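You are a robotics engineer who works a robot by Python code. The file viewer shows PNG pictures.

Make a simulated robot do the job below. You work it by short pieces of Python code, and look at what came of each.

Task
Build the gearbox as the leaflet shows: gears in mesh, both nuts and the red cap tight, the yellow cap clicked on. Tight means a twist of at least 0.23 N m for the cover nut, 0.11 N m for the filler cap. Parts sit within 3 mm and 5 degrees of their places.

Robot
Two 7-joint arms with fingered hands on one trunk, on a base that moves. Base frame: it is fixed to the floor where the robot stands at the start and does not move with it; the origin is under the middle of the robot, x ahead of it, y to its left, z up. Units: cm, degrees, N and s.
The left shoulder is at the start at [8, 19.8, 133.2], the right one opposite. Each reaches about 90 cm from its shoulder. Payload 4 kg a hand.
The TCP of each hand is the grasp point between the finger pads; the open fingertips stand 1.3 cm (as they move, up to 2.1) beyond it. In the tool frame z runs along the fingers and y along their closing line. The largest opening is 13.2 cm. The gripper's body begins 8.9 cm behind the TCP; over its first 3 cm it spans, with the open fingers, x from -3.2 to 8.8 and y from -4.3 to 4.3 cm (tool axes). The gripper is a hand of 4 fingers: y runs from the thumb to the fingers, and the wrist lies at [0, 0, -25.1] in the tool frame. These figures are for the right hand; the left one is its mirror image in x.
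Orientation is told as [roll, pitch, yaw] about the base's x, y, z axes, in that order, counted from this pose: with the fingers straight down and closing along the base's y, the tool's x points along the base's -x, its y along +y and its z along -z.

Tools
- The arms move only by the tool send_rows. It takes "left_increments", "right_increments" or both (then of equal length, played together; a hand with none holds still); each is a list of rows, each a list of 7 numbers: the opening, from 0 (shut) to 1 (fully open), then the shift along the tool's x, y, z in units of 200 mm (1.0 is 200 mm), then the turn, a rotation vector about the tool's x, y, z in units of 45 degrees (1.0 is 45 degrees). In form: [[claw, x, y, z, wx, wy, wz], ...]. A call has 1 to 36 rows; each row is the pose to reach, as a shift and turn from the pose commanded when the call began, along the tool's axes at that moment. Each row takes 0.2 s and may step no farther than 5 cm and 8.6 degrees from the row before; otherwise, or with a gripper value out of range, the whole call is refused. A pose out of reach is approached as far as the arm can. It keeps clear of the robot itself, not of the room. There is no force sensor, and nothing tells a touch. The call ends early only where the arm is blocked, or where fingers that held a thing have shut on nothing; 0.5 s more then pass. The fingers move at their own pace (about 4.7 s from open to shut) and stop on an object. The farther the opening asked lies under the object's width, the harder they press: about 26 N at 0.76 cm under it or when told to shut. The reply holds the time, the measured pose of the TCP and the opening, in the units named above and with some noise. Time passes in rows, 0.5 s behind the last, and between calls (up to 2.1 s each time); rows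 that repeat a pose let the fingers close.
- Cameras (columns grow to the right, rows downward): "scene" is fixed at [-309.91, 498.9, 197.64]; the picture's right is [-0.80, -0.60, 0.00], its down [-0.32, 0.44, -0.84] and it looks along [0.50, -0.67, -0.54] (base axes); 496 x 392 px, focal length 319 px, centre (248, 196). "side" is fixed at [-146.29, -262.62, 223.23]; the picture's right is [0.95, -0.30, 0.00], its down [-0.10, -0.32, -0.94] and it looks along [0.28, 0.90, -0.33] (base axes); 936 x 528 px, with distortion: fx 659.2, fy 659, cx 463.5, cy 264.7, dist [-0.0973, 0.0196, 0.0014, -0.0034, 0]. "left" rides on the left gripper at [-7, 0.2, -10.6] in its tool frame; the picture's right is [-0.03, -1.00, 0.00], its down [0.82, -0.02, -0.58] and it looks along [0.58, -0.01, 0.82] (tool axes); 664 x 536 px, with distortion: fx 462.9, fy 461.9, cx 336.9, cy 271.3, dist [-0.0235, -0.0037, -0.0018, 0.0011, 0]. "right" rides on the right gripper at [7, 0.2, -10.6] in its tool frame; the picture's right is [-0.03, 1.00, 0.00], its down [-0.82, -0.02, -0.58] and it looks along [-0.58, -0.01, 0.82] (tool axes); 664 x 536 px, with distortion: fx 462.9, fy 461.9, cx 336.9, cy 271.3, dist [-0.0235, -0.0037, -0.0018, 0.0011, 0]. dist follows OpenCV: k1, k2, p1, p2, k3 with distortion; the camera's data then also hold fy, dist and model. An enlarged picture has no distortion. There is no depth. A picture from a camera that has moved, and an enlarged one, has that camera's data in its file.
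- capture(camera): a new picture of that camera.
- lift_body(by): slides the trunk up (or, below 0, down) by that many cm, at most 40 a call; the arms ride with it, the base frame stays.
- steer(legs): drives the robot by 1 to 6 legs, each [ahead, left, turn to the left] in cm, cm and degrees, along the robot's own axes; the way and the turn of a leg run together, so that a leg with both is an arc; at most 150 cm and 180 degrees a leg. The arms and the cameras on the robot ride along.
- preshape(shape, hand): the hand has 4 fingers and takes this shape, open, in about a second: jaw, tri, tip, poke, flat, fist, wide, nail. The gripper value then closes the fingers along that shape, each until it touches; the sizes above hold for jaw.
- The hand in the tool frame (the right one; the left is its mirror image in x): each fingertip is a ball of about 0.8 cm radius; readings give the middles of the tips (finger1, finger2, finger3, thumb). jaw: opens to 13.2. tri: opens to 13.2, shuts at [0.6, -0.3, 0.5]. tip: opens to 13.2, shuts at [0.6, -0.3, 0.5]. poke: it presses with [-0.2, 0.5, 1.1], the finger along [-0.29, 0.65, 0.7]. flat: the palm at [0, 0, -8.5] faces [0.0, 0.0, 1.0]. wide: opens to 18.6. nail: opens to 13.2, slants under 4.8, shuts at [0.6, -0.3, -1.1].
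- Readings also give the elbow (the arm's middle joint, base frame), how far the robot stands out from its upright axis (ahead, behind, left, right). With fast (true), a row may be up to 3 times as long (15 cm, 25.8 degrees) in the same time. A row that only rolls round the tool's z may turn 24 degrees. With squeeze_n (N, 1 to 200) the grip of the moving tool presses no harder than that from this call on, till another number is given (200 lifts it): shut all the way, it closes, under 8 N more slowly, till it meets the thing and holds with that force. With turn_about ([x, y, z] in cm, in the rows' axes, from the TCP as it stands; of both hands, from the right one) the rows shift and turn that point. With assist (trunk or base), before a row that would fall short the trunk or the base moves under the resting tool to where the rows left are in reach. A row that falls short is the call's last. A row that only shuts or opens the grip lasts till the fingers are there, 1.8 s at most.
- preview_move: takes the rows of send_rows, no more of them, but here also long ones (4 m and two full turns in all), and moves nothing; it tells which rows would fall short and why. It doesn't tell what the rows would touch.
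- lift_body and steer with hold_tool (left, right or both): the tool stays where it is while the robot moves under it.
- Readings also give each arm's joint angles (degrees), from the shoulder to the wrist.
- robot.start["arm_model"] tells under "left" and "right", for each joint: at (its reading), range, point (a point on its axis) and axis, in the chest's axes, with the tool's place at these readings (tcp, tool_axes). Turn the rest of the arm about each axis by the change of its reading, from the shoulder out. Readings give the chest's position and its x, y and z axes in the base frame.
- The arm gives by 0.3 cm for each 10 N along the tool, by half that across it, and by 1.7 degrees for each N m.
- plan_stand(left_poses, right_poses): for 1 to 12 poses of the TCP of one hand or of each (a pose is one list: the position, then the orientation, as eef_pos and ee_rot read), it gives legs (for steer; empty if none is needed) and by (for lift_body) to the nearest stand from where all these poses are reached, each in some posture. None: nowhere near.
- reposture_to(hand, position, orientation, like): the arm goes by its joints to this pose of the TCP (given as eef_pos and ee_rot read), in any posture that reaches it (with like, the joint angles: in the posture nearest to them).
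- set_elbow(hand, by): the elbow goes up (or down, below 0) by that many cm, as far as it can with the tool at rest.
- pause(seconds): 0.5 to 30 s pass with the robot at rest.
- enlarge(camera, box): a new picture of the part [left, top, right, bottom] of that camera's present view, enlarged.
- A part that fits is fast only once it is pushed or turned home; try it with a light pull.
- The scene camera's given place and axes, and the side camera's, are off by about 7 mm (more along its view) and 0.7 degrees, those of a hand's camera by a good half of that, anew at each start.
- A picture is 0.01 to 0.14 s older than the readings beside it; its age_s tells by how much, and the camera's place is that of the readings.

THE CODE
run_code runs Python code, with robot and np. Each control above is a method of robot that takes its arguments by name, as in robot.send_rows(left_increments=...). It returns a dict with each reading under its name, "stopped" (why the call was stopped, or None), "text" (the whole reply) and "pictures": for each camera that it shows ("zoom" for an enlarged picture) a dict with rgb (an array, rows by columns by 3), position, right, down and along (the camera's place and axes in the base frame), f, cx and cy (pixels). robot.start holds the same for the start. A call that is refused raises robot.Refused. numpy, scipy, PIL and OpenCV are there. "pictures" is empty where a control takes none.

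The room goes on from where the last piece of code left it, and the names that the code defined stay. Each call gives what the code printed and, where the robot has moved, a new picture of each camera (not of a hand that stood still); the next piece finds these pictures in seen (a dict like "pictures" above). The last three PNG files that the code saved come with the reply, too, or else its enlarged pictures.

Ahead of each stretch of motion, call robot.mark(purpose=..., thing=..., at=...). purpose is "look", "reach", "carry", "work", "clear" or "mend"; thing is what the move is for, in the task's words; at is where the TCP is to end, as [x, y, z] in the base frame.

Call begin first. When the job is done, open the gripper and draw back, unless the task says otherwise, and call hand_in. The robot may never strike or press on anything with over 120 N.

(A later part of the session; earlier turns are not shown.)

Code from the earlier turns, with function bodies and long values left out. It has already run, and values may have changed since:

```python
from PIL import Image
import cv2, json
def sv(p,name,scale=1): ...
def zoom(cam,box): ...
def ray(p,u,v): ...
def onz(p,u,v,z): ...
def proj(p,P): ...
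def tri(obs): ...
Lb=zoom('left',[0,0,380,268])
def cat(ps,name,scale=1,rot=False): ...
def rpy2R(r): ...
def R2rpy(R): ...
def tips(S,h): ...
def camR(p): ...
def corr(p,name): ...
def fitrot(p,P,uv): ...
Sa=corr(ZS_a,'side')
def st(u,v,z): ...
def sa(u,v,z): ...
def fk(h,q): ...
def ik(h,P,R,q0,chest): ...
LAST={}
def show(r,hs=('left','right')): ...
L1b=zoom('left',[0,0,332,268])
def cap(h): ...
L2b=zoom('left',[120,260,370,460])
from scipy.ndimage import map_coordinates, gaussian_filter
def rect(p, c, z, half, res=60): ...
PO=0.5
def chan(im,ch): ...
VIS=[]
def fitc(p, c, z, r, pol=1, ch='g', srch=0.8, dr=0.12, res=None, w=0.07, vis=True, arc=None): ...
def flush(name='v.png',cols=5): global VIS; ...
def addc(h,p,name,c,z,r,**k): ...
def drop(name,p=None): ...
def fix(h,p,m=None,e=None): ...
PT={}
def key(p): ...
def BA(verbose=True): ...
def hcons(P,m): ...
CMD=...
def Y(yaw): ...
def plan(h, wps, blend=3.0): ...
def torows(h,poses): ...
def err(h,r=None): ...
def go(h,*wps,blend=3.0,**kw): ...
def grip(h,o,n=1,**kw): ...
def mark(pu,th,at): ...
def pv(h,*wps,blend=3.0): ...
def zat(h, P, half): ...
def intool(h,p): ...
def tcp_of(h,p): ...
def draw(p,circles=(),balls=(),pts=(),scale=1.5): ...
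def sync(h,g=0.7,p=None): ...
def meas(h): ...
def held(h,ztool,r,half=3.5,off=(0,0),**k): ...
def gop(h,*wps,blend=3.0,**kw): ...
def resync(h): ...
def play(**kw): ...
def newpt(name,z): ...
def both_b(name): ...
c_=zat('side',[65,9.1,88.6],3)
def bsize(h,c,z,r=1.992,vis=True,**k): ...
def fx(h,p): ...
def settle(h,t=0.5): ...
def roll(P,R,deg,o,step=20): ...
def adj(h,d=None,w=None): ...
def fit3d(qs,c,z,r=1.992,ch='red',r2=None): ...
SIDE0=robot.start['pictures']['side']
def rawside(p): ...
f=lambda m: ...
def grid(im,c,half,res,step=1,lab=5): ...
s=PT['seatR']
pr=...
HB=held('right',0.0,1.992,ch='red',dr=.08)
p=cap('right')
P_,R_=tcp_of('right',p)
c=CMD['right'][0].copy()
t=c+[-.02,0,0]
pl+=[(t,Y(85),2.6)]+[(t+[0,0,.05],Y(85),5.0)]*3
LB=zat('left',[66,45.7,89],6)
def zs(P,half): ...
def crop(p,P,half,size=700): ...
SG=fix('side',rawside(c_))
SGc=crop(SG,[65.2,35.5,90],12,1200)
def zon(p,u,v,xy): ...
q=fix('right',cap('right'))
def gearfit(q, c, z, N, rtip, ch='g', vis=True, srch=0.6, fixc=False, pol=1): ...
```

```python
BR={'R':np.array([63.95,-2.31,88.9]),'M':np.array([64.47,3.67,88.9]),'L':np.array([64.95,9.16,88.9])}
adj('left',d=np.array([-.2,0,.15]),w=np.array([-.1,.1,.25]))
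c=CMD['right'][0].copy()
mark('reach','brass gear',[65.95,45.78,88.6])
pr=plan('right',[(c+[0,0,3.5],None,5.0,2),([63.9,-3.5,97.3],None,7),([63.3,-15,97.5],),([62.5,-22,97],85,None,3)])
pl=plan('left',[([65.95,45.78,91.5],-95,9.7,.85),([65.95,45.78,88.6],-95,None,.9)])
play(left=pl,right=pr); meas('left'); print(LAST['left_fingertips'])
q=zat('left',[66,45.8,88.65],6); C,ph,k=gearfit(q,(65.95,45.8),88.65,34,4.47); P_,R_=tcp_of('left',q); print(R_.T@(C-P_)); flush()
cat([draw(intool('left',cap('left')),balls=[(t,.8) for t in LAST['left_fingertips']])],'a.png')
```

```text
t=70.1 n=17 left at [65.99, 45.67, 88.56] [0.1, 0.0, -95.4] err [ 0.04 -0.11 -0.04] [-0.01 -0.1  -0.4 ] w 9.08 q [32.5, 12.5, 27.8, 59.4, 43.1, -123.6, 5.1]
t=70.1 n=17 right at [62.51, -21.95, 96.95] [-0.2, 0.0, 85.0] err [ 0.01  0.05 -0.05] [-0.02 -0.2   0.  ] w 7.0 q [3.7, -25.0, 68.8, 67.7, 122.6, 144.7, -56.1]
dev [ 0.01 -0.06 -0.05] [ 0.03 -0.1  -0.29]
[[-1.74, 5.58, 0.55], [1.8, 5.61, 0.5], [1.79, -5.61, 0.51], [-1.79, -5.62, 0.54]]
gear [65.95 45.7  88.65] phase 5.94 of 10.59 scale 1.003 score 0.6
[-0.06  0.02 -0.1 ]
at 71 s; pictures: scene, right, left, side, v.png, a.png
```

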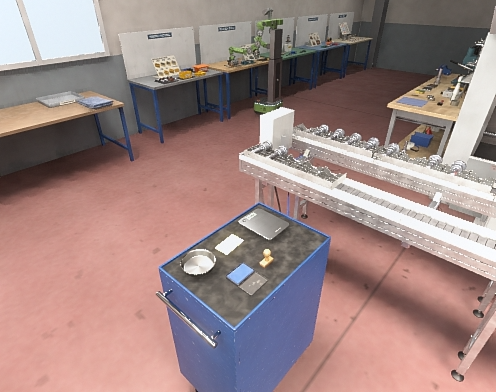

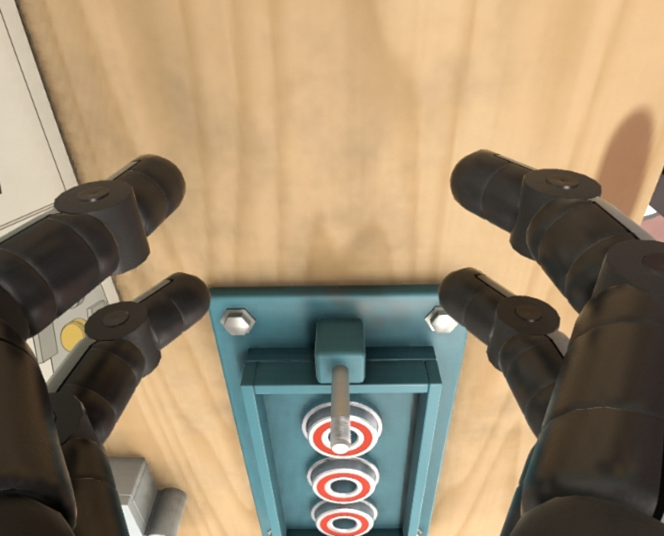

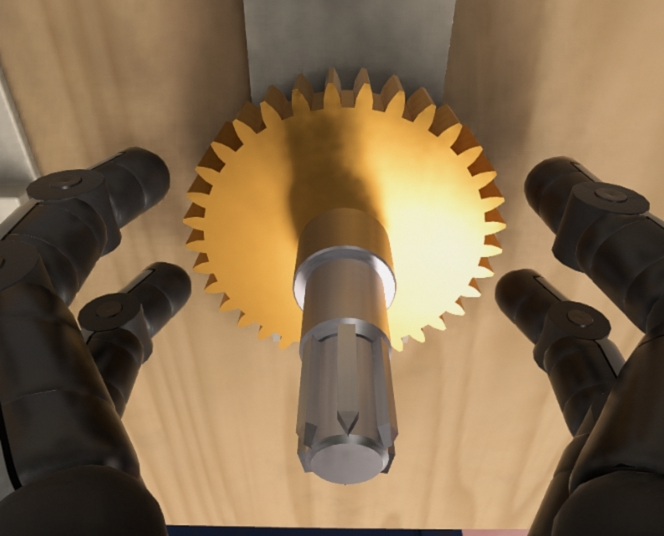

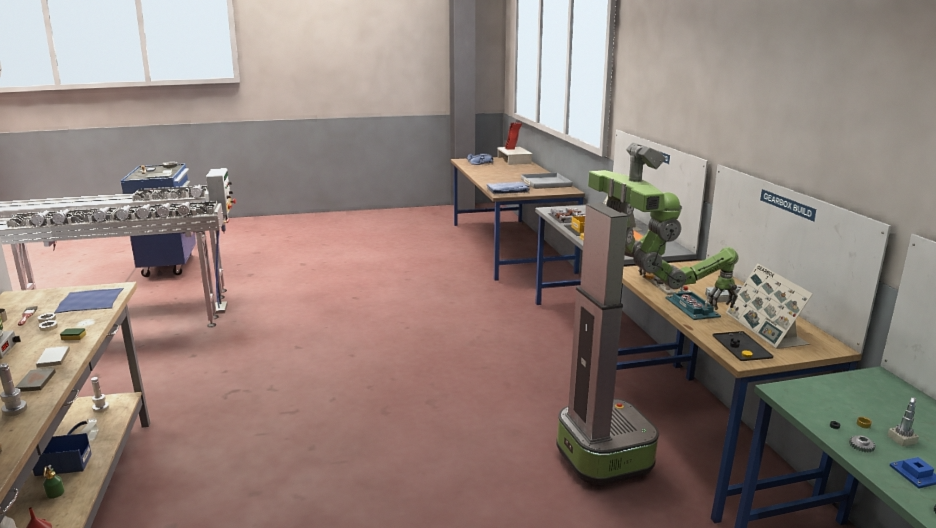

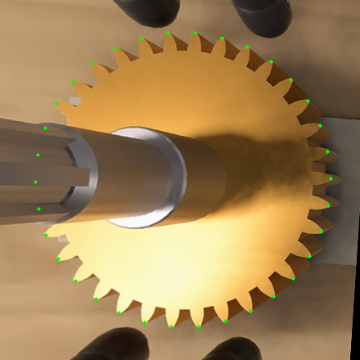

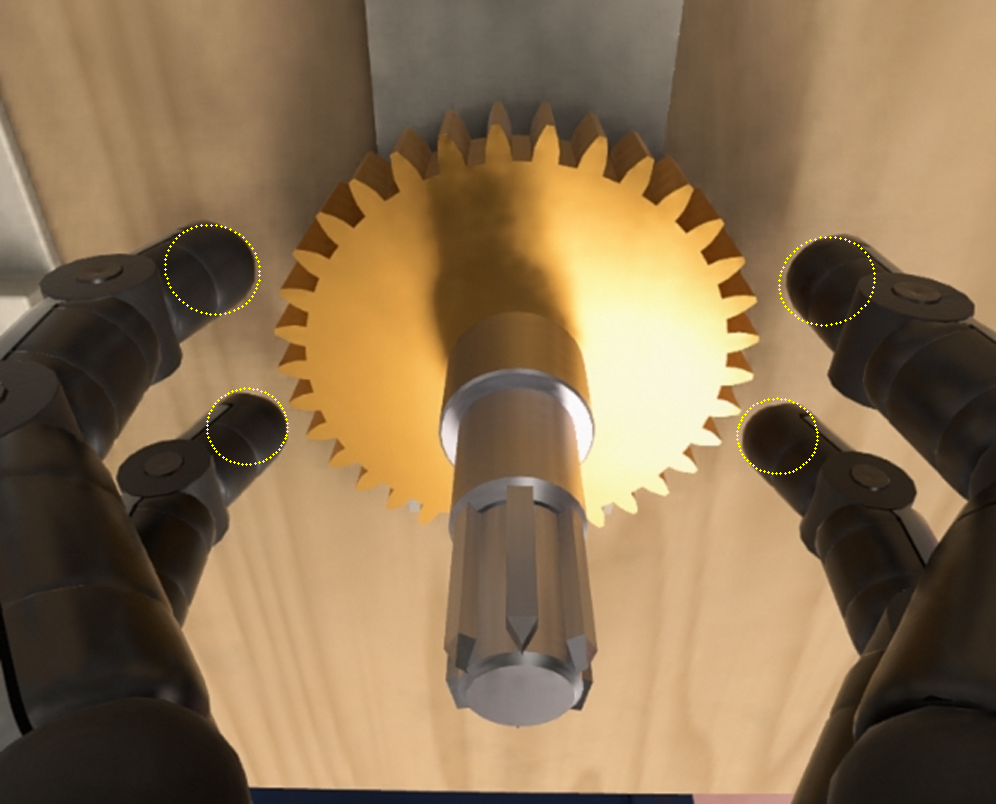

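```python
addc('right',zat('right',PT['studR'],1.5),'studR',PT['studR'],PT['studR'][2],0.4,pol=0,srch=.3,dr=.03)
grip('left',6.9,2,squeeze_n=22); meas('left')
def heldgear(zt,N,rt,top=None,**k):
    p=cap('left'); P_,R_=tcp_of('left',p); c=P_+R_@[0,0,zt]; q=zat('left',c,rt+1.5); C,ph,kk=gearfit(q,c,c[2],N,rt,**k); print(' face in tool',R_.T@(C-P_),'by size',R_.T@(q['position']+(C-q['position'])/kk-P_),'phase-yaw',round((ph-R2rpy(R_)[2])%(360/N),2))
    if top: held('left',top[0],top[1],half=2,pol=0,srch=.5,dr=.06)
    return R_.T@(C-P_),ph
heldgear(-.1,34,4.48,top=(-6.75,.605)); flush()
```

```text
studR [63.37 -9.42 94.58] 0.398 0.87
t=74.0 n=2 left at [66.03, 45.65, 88.56] [0.1, 0.0, -95.4] err [ 0.08 -0.13 -0.04] [-0.01 -0.1  -0.4 ] w 7.61 q [32.5, 12.5, 27.8, 59.4, 43.1, -123.6, 5.1]
tips [[-1.89, 4.6, 0.49], [1.75, 4.65, 0.49], [1.84, -4.6, 0.45], [-1.88, -4.65, 0.51]]
dev [ 0.05 -0.07 -0.06] [ 0.03 -0.1  -0.32]
gear [65.94 45.71 88.63] phase 6.11 of 10.59 scale 1.0 score 0.57
 face in tool [-0.05 -0.02 -0.1 ] by size [-0.05 -0.02 -0.1 ] phase-yaw 6.06
in tool (by z) [-0.01  0.01 -6.75] r 0.607 0.61 (by size) [-0.03  0.01 -6.76]
at 74 s; pictures: scene, left, side, v.png
```

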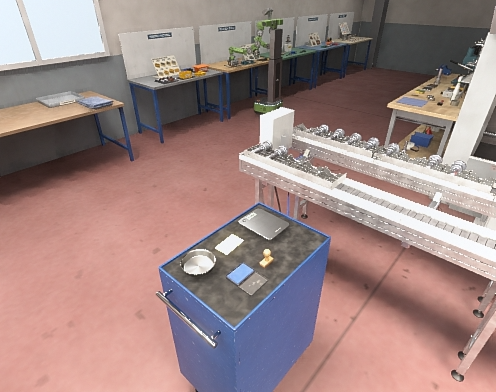

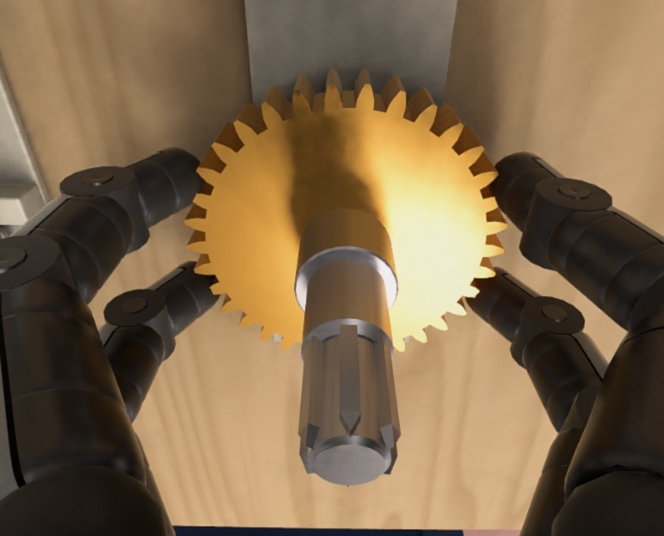

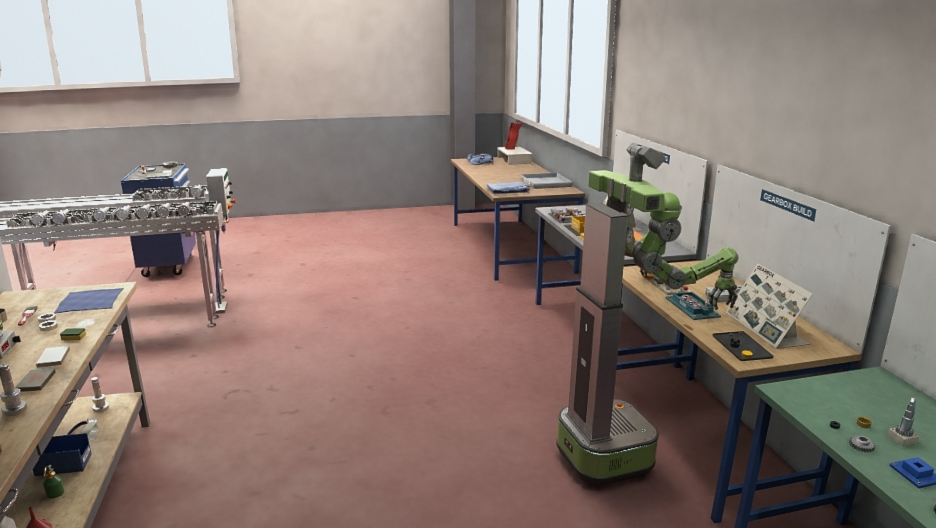

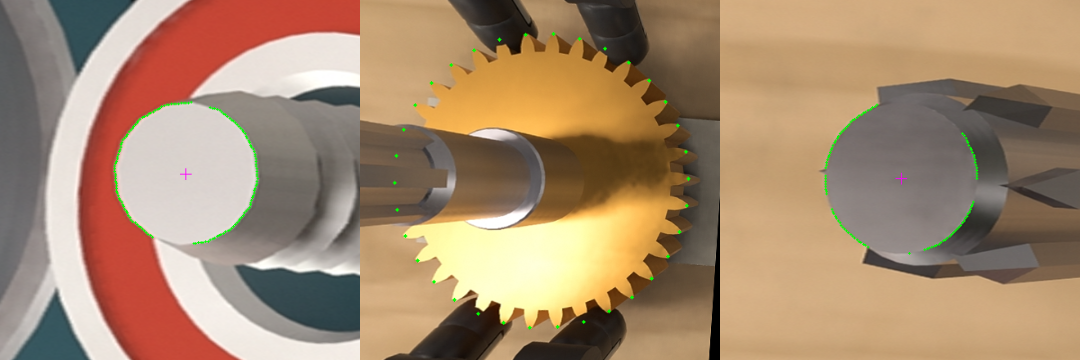

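```python
adj('left',d=np.array([.03,-.05,-.04]),w=np.array([0,-.05,-.15]))
c=CMD['left'][0].copy(); t=BR['R']-Y(-95)@np.array([-.05,-.02,0])
mark('carry','brass gear',[t[0],t[1],90.7])
gop('left',(c+[0,0,2.5],None,None,1.0),([65.9,44.5,97.5],),([65.3,34,100],-95),([64.5,10,100],),([t[0],t[1],96.5],None,None,3.5),([t[0],t[1],93.0],None,None,1.3))
meas('left'); heldgear(-.1,34,4.48,top=(-6.75,.605)); flush()
a=zat('right',[64,-2.3,90.5],4); b=crop(zs([64,-2.3,91],6),[64,-2.3,91],7); cat([a,b],'a.png',1.3)
```

```text
t=79.0 n=20 left at [64.08, -2.19, 92.92] [0.0, 0.1, -95.4] err [ 0.11  0.07 -0.08] [ 0.1  -0.01 -0.4 ] w 7.51 q [-29.8, -7.9, 63.3, 45.6, 44.2, -125.8, 68.8]
dev [ 0.12  0.1  -0.05] [ 0.07 -0.01 -0.31]
gear [64.04 -2.06 93.07] phase 3.67 of 10.59 scale 0.987 score 0.63
 face in tool [ 0.06 -0.08 -0.1 ] by size [ 0.16 -0.09  0.05] phase-yaw 3.59
in tool (by z) [ 0.01 -0.14 -6.75] r 0.584 0.53 (by size) [ 0.27 -0.16 -6.59]
at 79 s; pictures: scene, left, side, v.png, a.png
```

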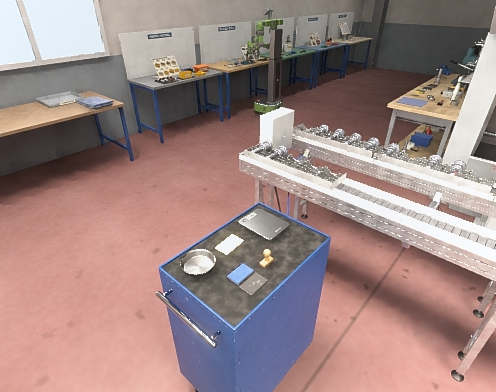

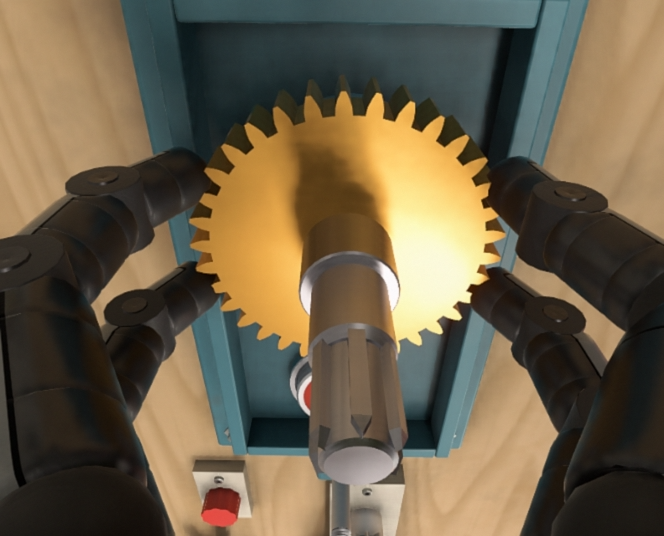

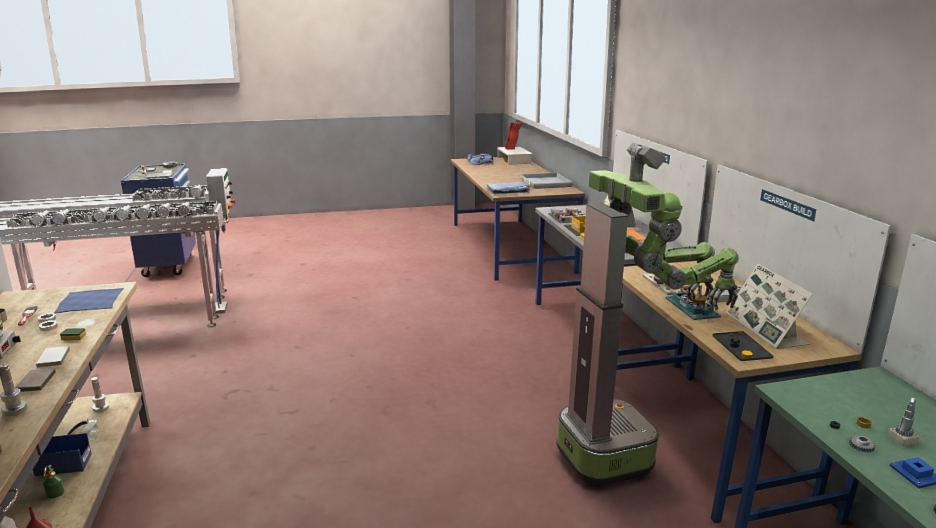

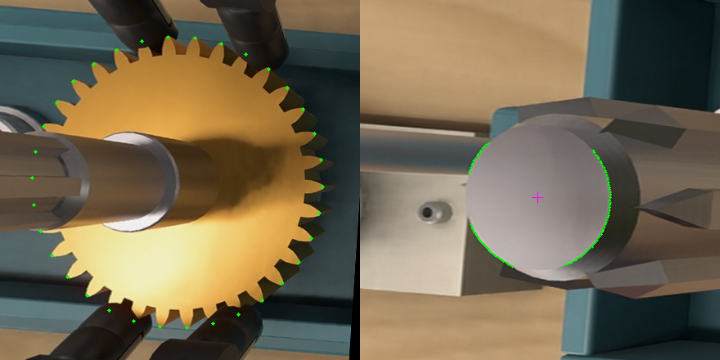

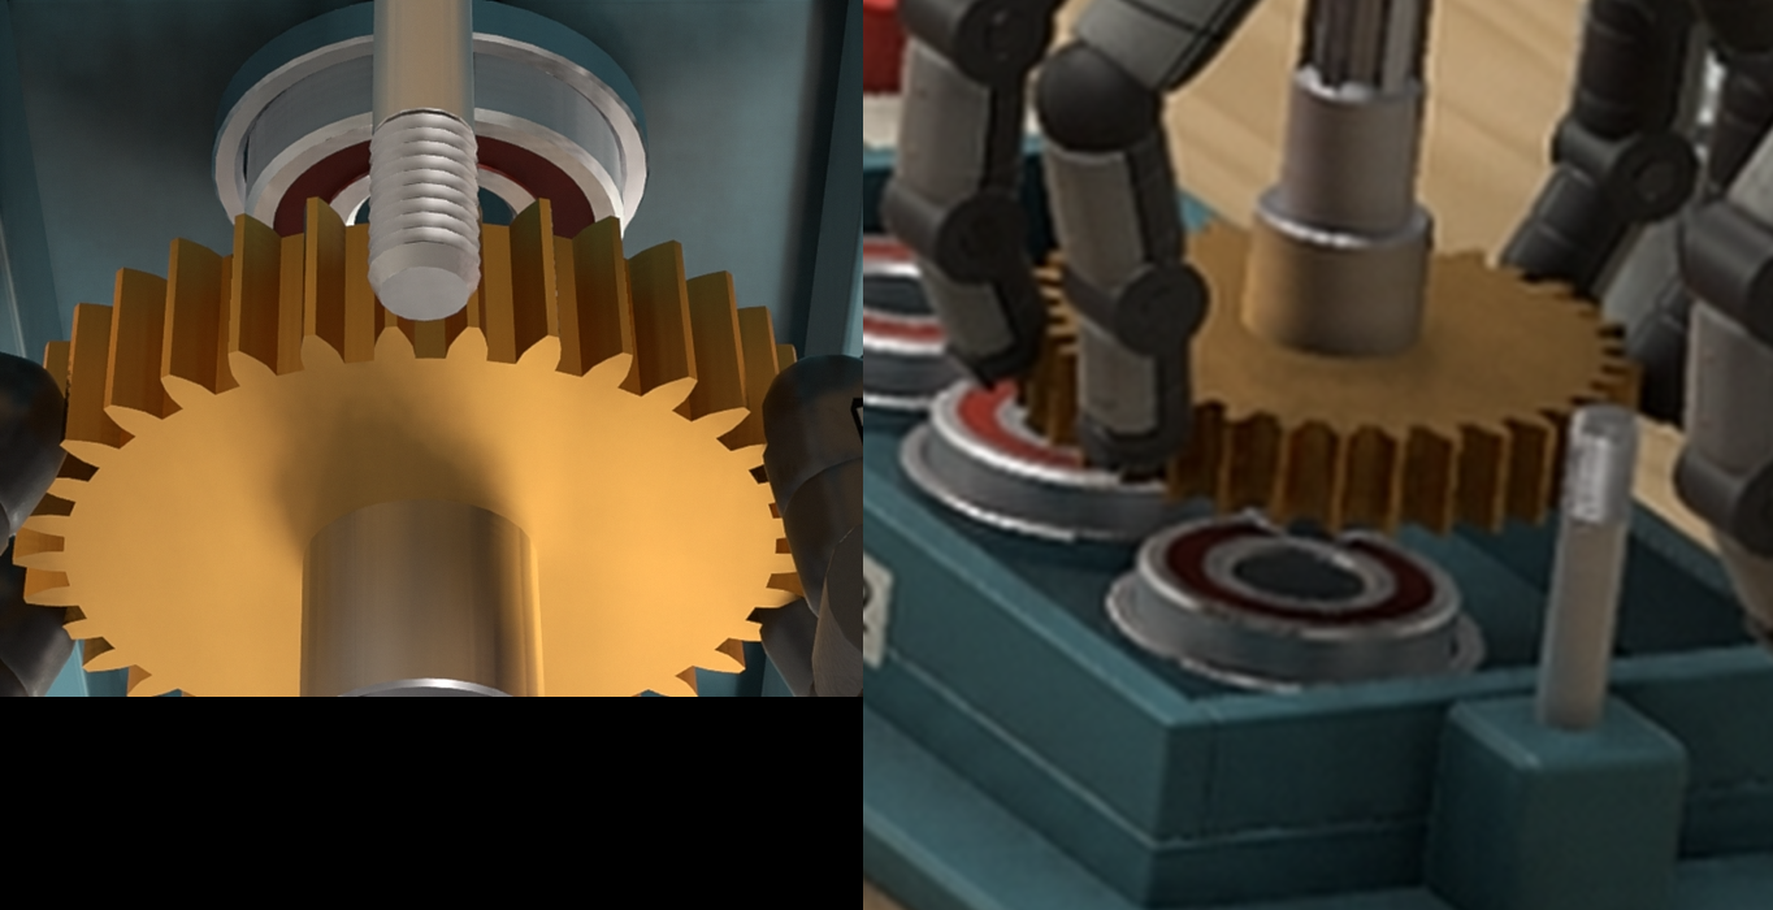

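```python
a=zat('right',[64,-2.3,91.5],5); sd=zs([64,-2.3,91],6); l=zat('left',[64,-2.1,92.9],6)
A=gearfit(a,(64,-2.05),92.9,34,4.48,ch='r'); B=gearfit(sd,(64,-2.05),92.9,34,4.48,ch='r'); Cc=gearfit(l,(64,-2.05),92.9,34,4.48,ch='r')
print(tri([(a,*proj(a,A[0])[0]),(l,*proj(l,Cc[0])[0])]),tri([(sd,*proj(sd,B[0])[0]),(l,*proj(l,Cc[0])[0])]))
print(fitc(sd,BR['R'],88.9,1.98,ch='red',dr=.02,srch=.6),fitc(sd,PT['seatR'],88.14,2.73,ch='r',dr=.02,srch=.6))
print(fitc(zat('right',PT['studR'],1.5),PT['studR'],PT['studR'][2],0.4,pol=0,srch=.3,dr=.03))
flush(cols=3)
```

```text
gear [64.19 -1.97 92.9 ] phase 3.77 of 10.59 scale 0.996 score 0.43
gear [64.2  -1.77 92.9 ] phase 5.46 of 10.59 scale 0.989 score 0.23
gear [64.04 -1.95 92.9 ] phase 3.69 of 10.59 scale 1.002 score 0.65
(array([64.11, -1.97, 92.91]), [0.08, 0.08]) (array([64.03, -2.01, 93.01]), [0.02, 0.02])
(array([64.14, -2.06, 88.9 ]), np.float64(1.9471693848923304), np.float64(0.31)) (array([64.01, -2.27, 88.14]), np.float64(2.766254181297064), np.float64(0.33))
(array([63.4 , -9.43, 94.58]), np.float64(0.3966964396246495), np.float64(0.63))
at 79 s; pictures: v.png
```

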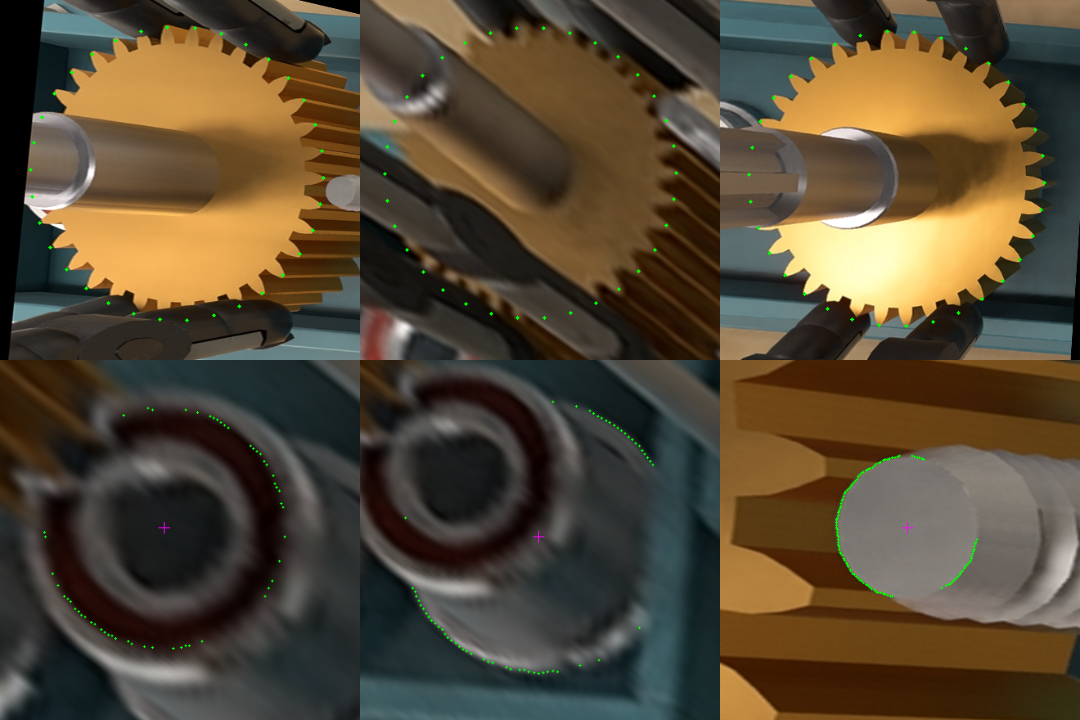

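```python
c=CMD['left'][0].copy(); t=c+[-.15,-.29,0]
go('left',(t+[0,0,-.3],None,None,.3),(t+[0,0,-2.2],None,None,.35),blend=1.5)
meas('left'); heldgear(.05,34,4.48,top=(-6.6,.605)); print(LAST['left_fingertips']); VIS.clear()
a=zat('right',[64,-2.3,90.5],5); b=crop(zs([64,-2.3,91],6),[64,-2.3,91],7,536); cat([a,b],'a.png',1.3)
```

```text
t=80.9 n=8 left at [63.84, -2.43, 91.0] [0.1, 0.1, -95.3] err [0.02 0.12 0.2 ] [ 0.09 -0.11 -0.3 ] w 7.5 q [-30.2, -7.1, 60.0, 45.5, 41.7, -121.7, 66.8]
dev [0.05 0.12 0.16] [ 0.06 -0.13 -0.24]
gear [63.84 -2.25 90.87] phase 3.74 of 10.59 scale 1.003 score 0.59
 face in tool [ 0.17 -0.09  0.05] by size [ 0.14 -0.09  0.01] phase-yaw 3.63
in tool (by z) [ 0.26 -0.15 -6.6 ] r 0.609 0.62 (by size) [ 0.22 -0.15 -6.63]
[[-1.9, 4.56, 0.6], [1.78, 4.73, 0.52], [1.86, -4.72, 0.48], [-1.75, -4.51, 0.48]]
at 81 s; pictures: scene, left, side, a.png
```

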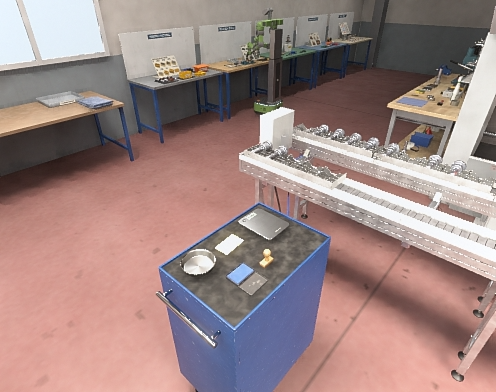

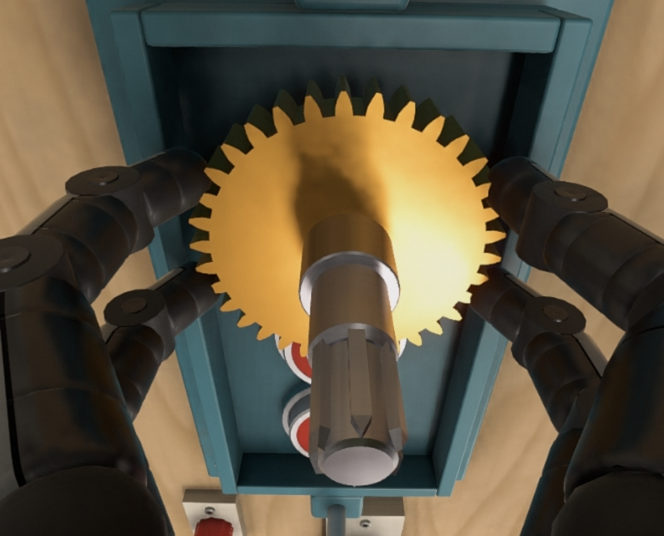

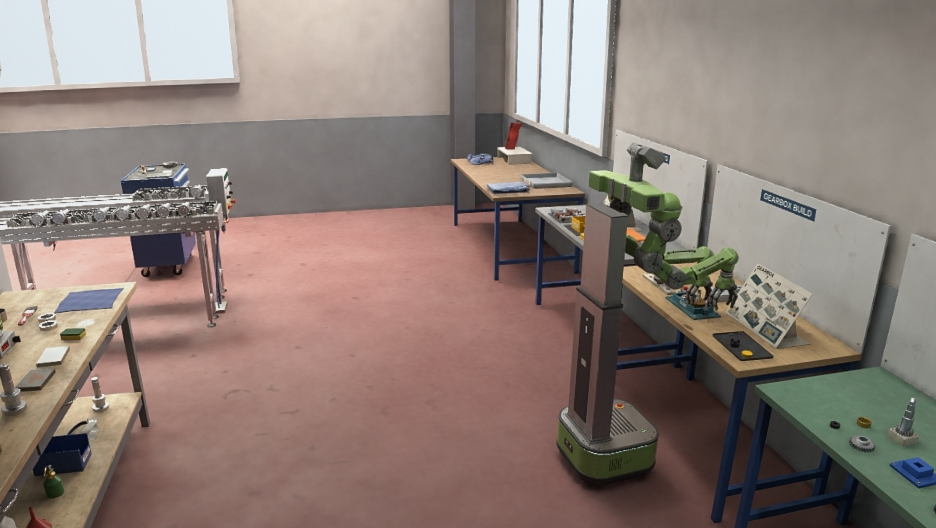

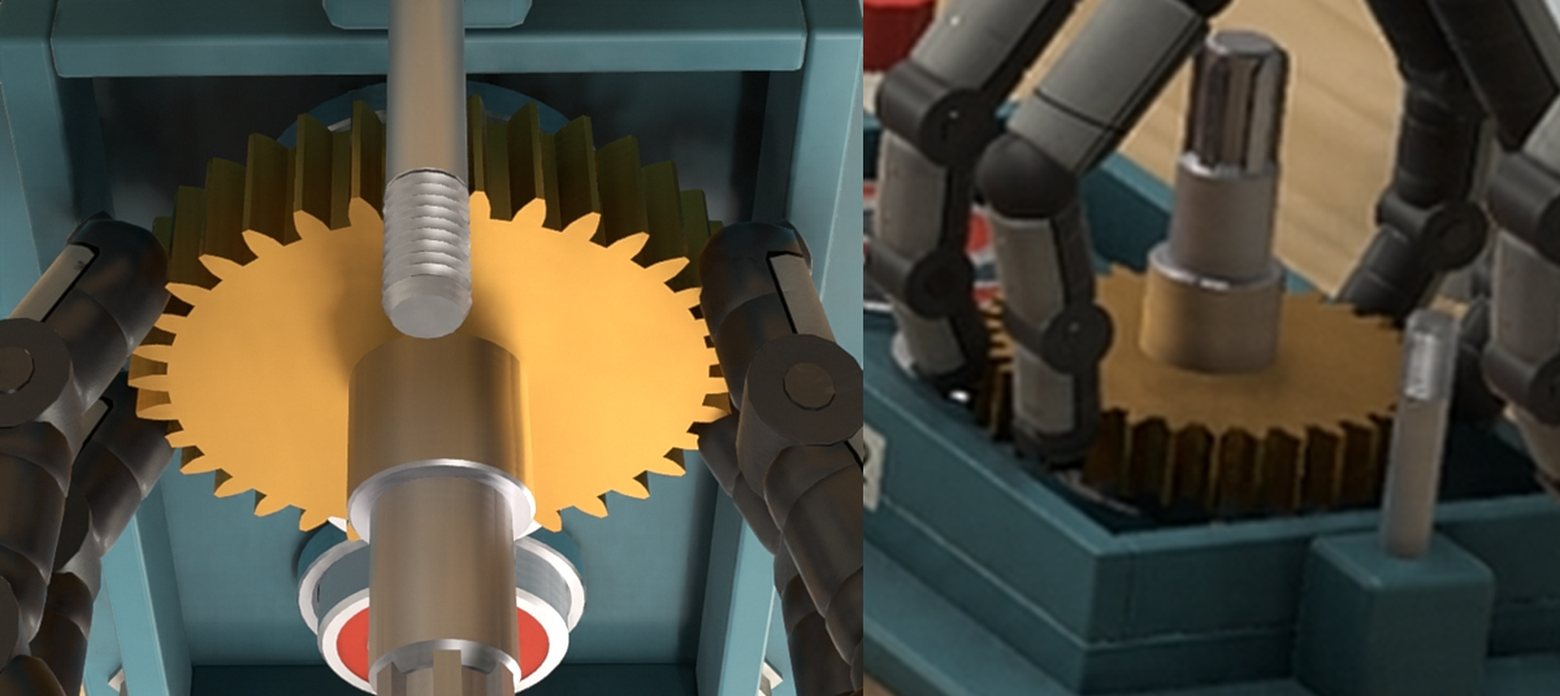

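```python
c=CMD['left'][0].copy(); Rl=CMD['left'][1]
mark('clear','brass gear',c+[0,0,9])
play(left=[(c+[0,0,.15],Rl,9.3)]*4); meas('left'); print(LAST['left_fingertips'])
heldgear(.1,34,4.48,top=(-6.55,.605))
a=zat('right',[64,-2.3,90.5],5); gB=gearfit(a,BR['R'],90.8,34,4.48,ch='r',srch=.3)
flush()
# small pinion under the dark gear
qs=[fx('left',L2b),zs([65.1,34.6,88.5],5)]
sv(crop(qs[1],[65.1,34.6,89],5,900),'a.png')
```

```text
t=82.3 n=4 left at [63.82, -2.48, 90.78] [0.1, 0.1, -95.4] err [-0.    0.07 -0.17] [ 0.09 -0.11 -0.4 ] w 9.24 q [-30.2, -7.1, 60.0, 45.5, 41.6, -121.6, 66.7]
dev [-0.01  0.16 -0.19] [ 0.09 -0.09 -0.33]
[[-1.8, 5.47, 0.47], [1.76, 5.38, 0.54], [1.73, -5.52, 0.55], [-1.82, -5.53, 0.45]]
gear [63.79 -2.08 90.63] phase 3.2 of 10.59 scale 1.012 score 0.71
 face in tool [ 0.23 -0.05  0.1 ] by size [ 0.14 -0.04 -0.03] phase-yaw 3.17
in tool (by z) [ 0.37 -0.02 -6.55] r 0.621 0.64 (by size) [ 0.18 -0.01 -6.66]
gear [64.   -2.22 90.8 ] phase 2.94 of 10.59 scale 1.003 score 0.69
at 82 s; pictures: scene, left, side, v.png, a.png
```

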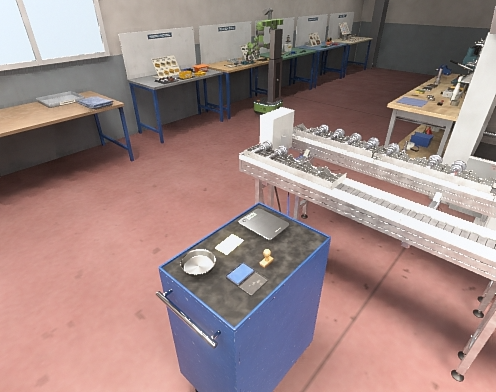

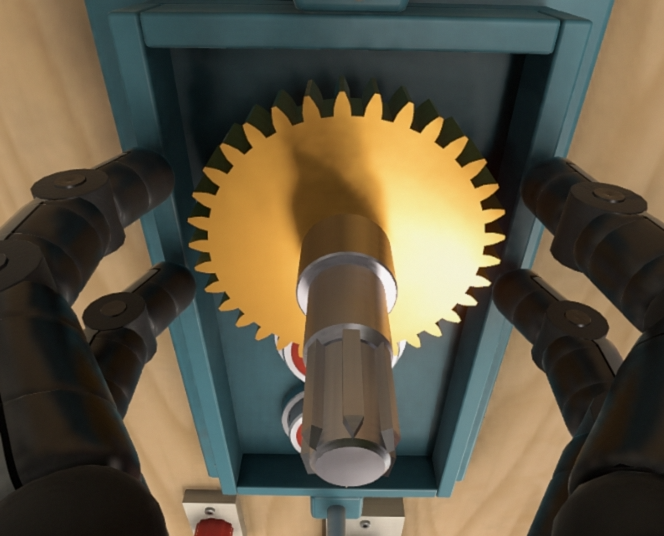

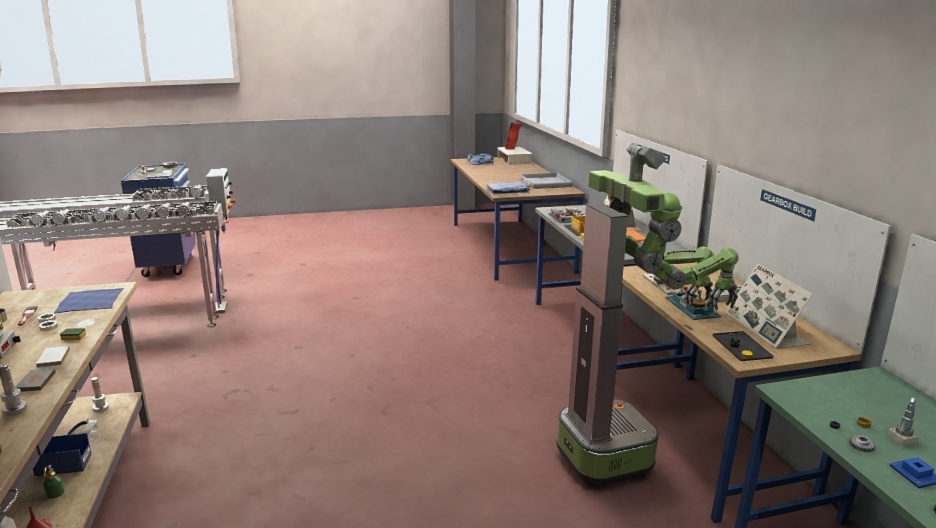

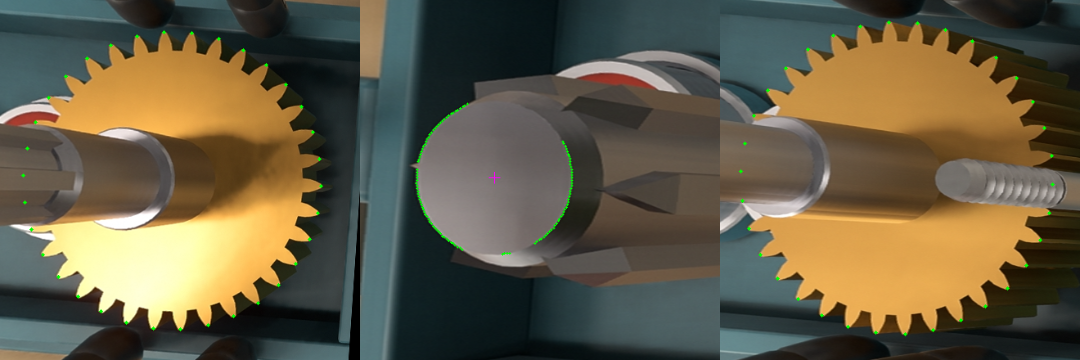

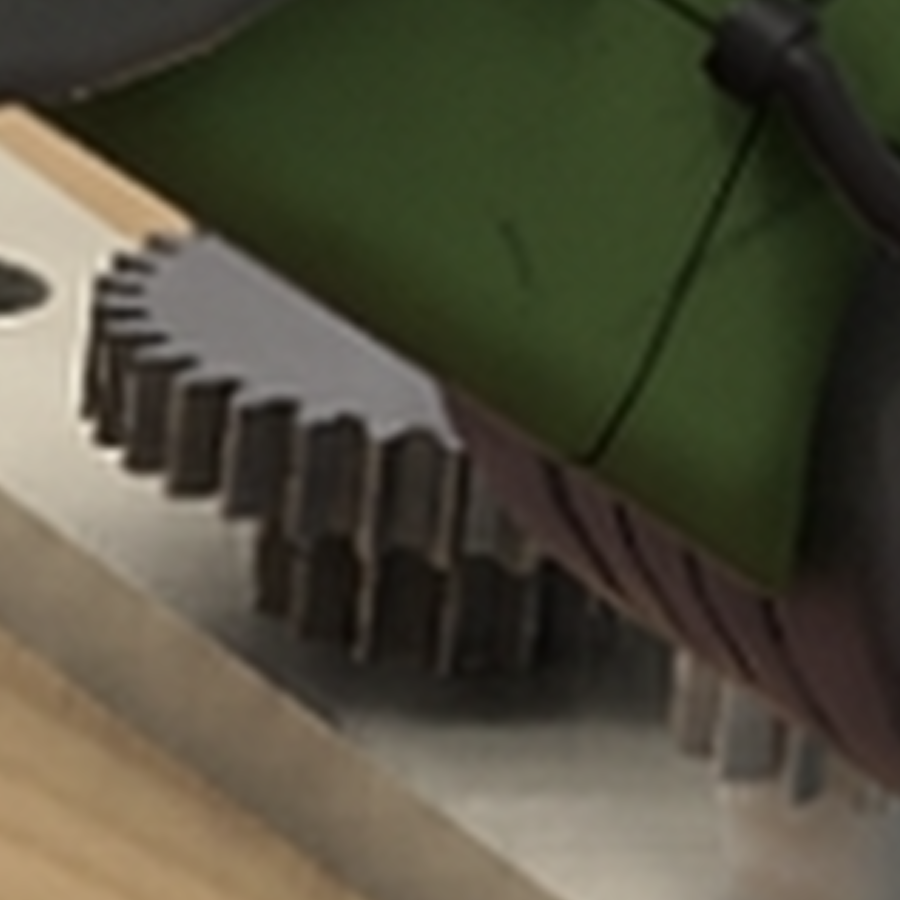

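```python
def unwrap(q,c,r,z0,z1,a0,a1,ppd=8,ppc=120,gain=1.):
    A=np.radians(np.arange(a0,a1,1/ppd)); Z=np.arange(z1,z0,-1/ppc); AA,ZZ=np.meshgrid(A,Z)
    uv=proj(q,np.stack([c[0]+r*np.cos(AA.ravel()),c[1]+r*np.sin(AA.ravel()),ZZ.ravel()],1)).astype(np.float32)-PO
    im=cv2.remap(np.asarray(q['rgb']).astype('uint8'),uv[:,0].reshape(AA.shape),uv[:,1].reshape(AA.shape),cv2.INTER_CUBIC); im=np.clip(im*gain,0,255).astype('uint8')
    im=np.vstack([im,np.zeros((22,im.shape[1],3),'uint8')])
    for a in range(int(np.ceil(a0/5))*5,int(a1),5):
        u=int((a-a0)*ppd); cv2.line(im,(u,len(Z)),(u,len(Z)+6),(255,255,0),1)
        if a%10==0: cv2.putText(im,str(a),(u-12,len(Z)+19),0,.4,(255,255,0),1)
    return im
D=np.array([65.12,34.57])
ims=[unwrap(SG,D,3.96,89,90.5,150,320,gain=2.5),unwrap(SG,D,1.97,86.8,88.3,150,320,gain=3.5),unwrap(fx('left',L2b),D,3.96,89,90.5,-105,65,gain=2),unwrap(fx('left',L2b),D,1.97,86.8,88.3,-105,65,gain=3)]
Image.fromarray(np.vstack(ims)).save('a.png')
print('big teeth',[round(7.18+12*k,1) for k in range(16,23)])
```

```text
big teeth [199.2, 211.2, 223.2, 235.2, 247.2, 259.2, 271.2]
at 82 s; pictures: a.png
```

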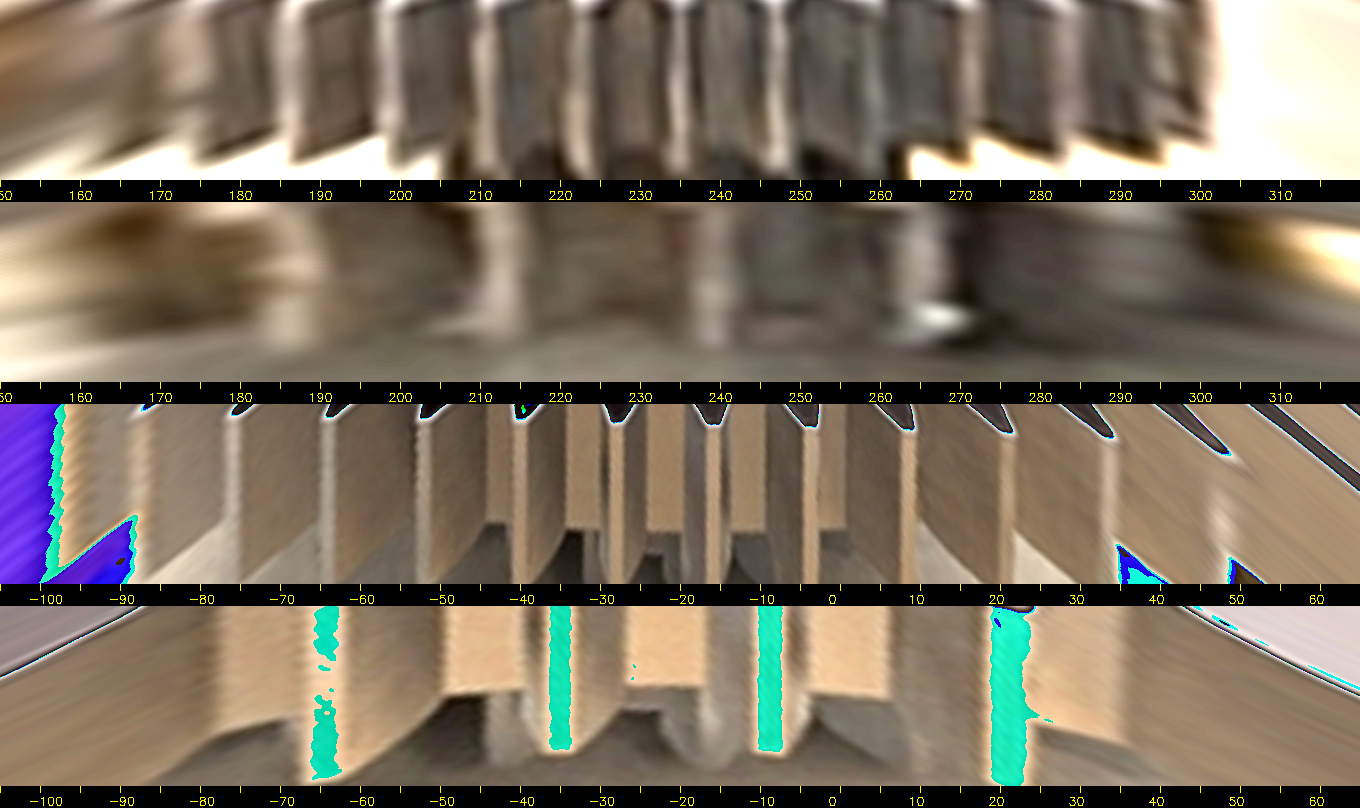

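```python
adj('left',d=np.array([.02,.05,-.08]),w=np.array([.04,-.06,-.25]))
c=CMD['left'][0].copy()
mark('reach','dark gear',[65.1,34.6,90.35])
gop('left',(c+[0,0,3],None,9.3,1.8),([64.3,3,97.5],),([64.9,30,97.5],-100.8,8.6),([65.1,34.6,94],None,None,3),([65.1,34.6,90.35],None,None,1.2))
meas('left'); print(LAST['left_fingertips']); heldgear(-.05,30,3.98,top=(-2.13,.778)); flush()
```

```text
t=86.6 n=16 left at [65.16, 34.52, 90.33] [0.0, 0.1, -100.5] err [ 0.06 -0.08 -0.02] [ 0.1  -0.02  0.3 ] w 8.42 q [20.4, -10.0, 55.8, 56.2, 45.5, -127.7, 14.5]
dev [0.03 0.05 0.04] [0.07 0.1  0.25]
[[-1.86, 5.02, 0.59], [1.89, 5.07, 0.47], [1.78, -5.07, 0.63], [-1.78, -5.04, 0.47]]
gear [65.06 34.79 90.49] phase 6.97 of 12.0 scale 0.981 score 0.51
 face in tool [ 0.01 -0.04 -0.05] by size [ 0.15 -0.05  0.17] phase-yaw 11.58
in tool (by z) [ 0.06 -0.04 -2.13] r 0.778 1.0 (by size) [ 0.06 -0.04 -2.13]
at 87 s; pictures: scene, left, side, v.png
```

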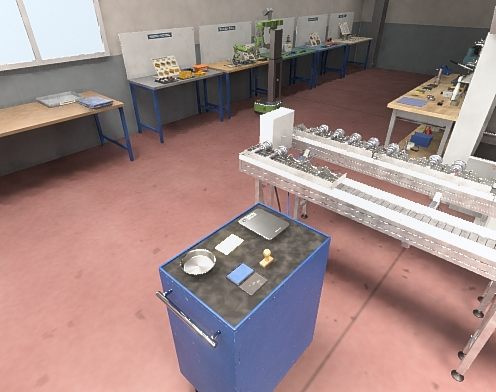

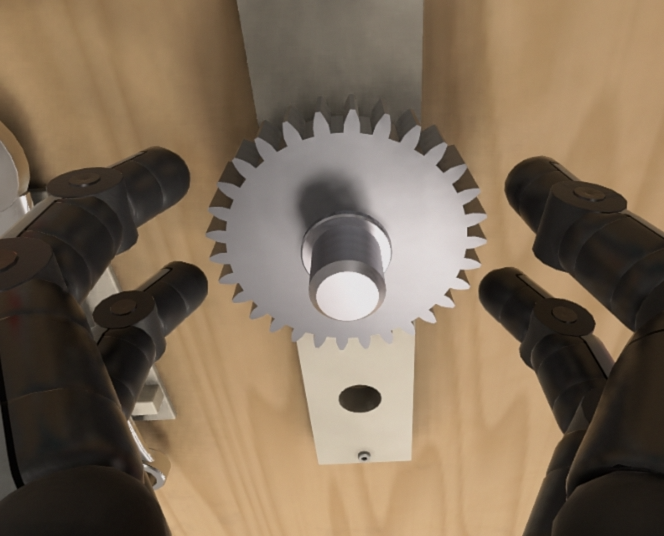

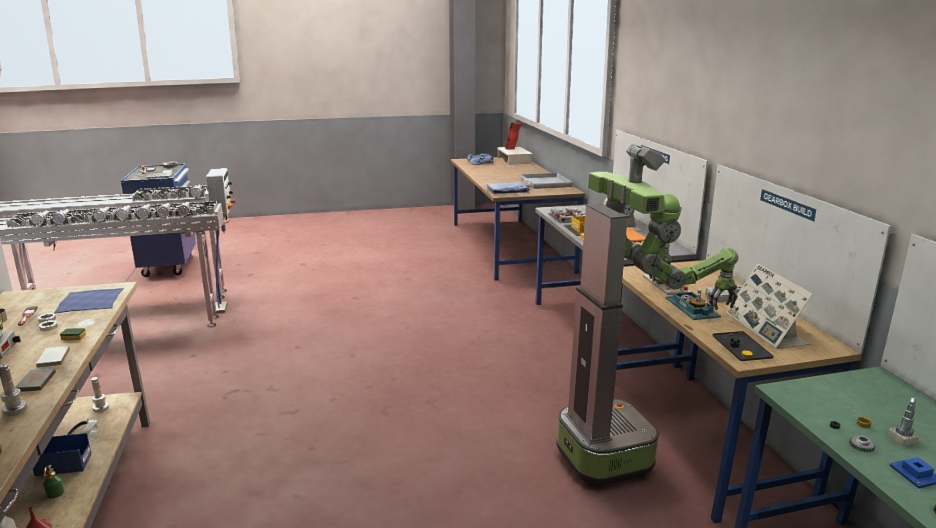

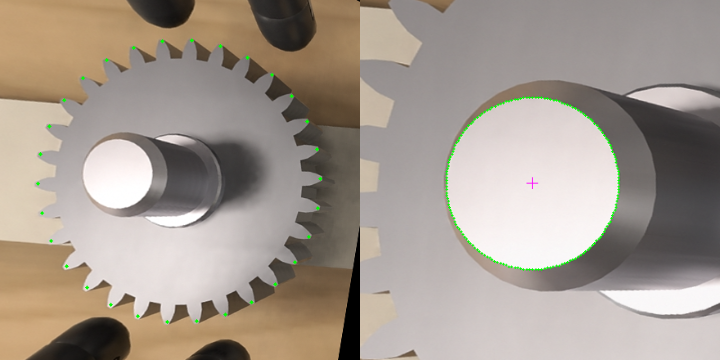

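```python
grip('left',5.9,1); heldgear(.03,30,3.93,top=(-2.13,.778))
assert LAST['left_width']>6.1
c=CMD['left'][0].copy(); t=BR['M']-Y(-95)@np.array([.06,-.04,0])-[.05,.08,0]
mark('carry','dark gear',[t[0],t[1],92.5])
gop('left',(c+[0,0,2.5],None,None,1.0),([65.1,34.3,99],),([65,25,101.3],-97),([64.8,12,101],-94.8),([t[0],t[1],98],None,None,3.0),([t[0],t[1],94.8],None,None,1.2))
meas('left'); heldgear(.03,30,3.93,top=(-2.13,.778))
a=zat('right',[64,-2.3,90.5],5); gB=gearfit(a,BR['R'],90.8,34,4.48,ch='r',srch=.3); flush()
a=zat('right',[64.3,1.8,91.5],3); b=crop(zs([64.3,2,92],6),[64.3,2,92],5,536); cat([a,b],'a.png',1.4)
```

```text
t=87.9 n=1 left at [65.07, 34.68, 90.4] [0.0, 0.1, -100.5] err [-0.03  0.08  0.05] [ 0.1  -0.02  0.3 ] w 6.37 q [20.4, -10.0, 55.8, 56.2, 45.4, -127.6, 14.4]
tips [[-1.83, 3.95, 0.52], [1.89, 4.06, 0.45], [1.78, -4.02, 0.48], [-1.74, -4.08, 0.47]]
gear [65.03 34.59 90.26] phase 7.42 of 12.0 scale 1.001 score 0.45
 face in tool [-0.05 -0.05  0.03] by size [-0.06 -0.05  0.02] phase-yaw 11.99
in tool (by z) [-0.05 -0.05 -2.13] r 0.781 1.0 (by size) [-0.08 -0.05 -2.16]
t=92.4 n=17 left at [64.39, 3.5, 94.87] [-0.3, -0.2, -94.6] err [-0.06 -0.03  0.07] [-0.17  0.32  0.2 ] w 6.41 q [-22.5, -16.1, 74.4, 44.8, 46.9, -129.5, 64.7]
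dev [-0.07  0.08  0.12] [-0.19  0.27  0.29]
gear [64.32  3.63 94.94] phase 1.75 of 12.0 scale 1.011 score 0.7
 face in tool [-0.08 -0.06  0.03] by size [-0.15 -0.06 -0.09] phase-yaw 0.16
in tool (by z) [-0.1  -0.06 -2.13] r 0.775 1.0 (by size) [-0.08 -0.06 -2.1 ]
gear [64.03 -2.22 90.8 ] phase 2.84 of 10.59 scale 1.01 score 0.61
at 92 s; pictures: scene, left, side, v.png, a.png
```

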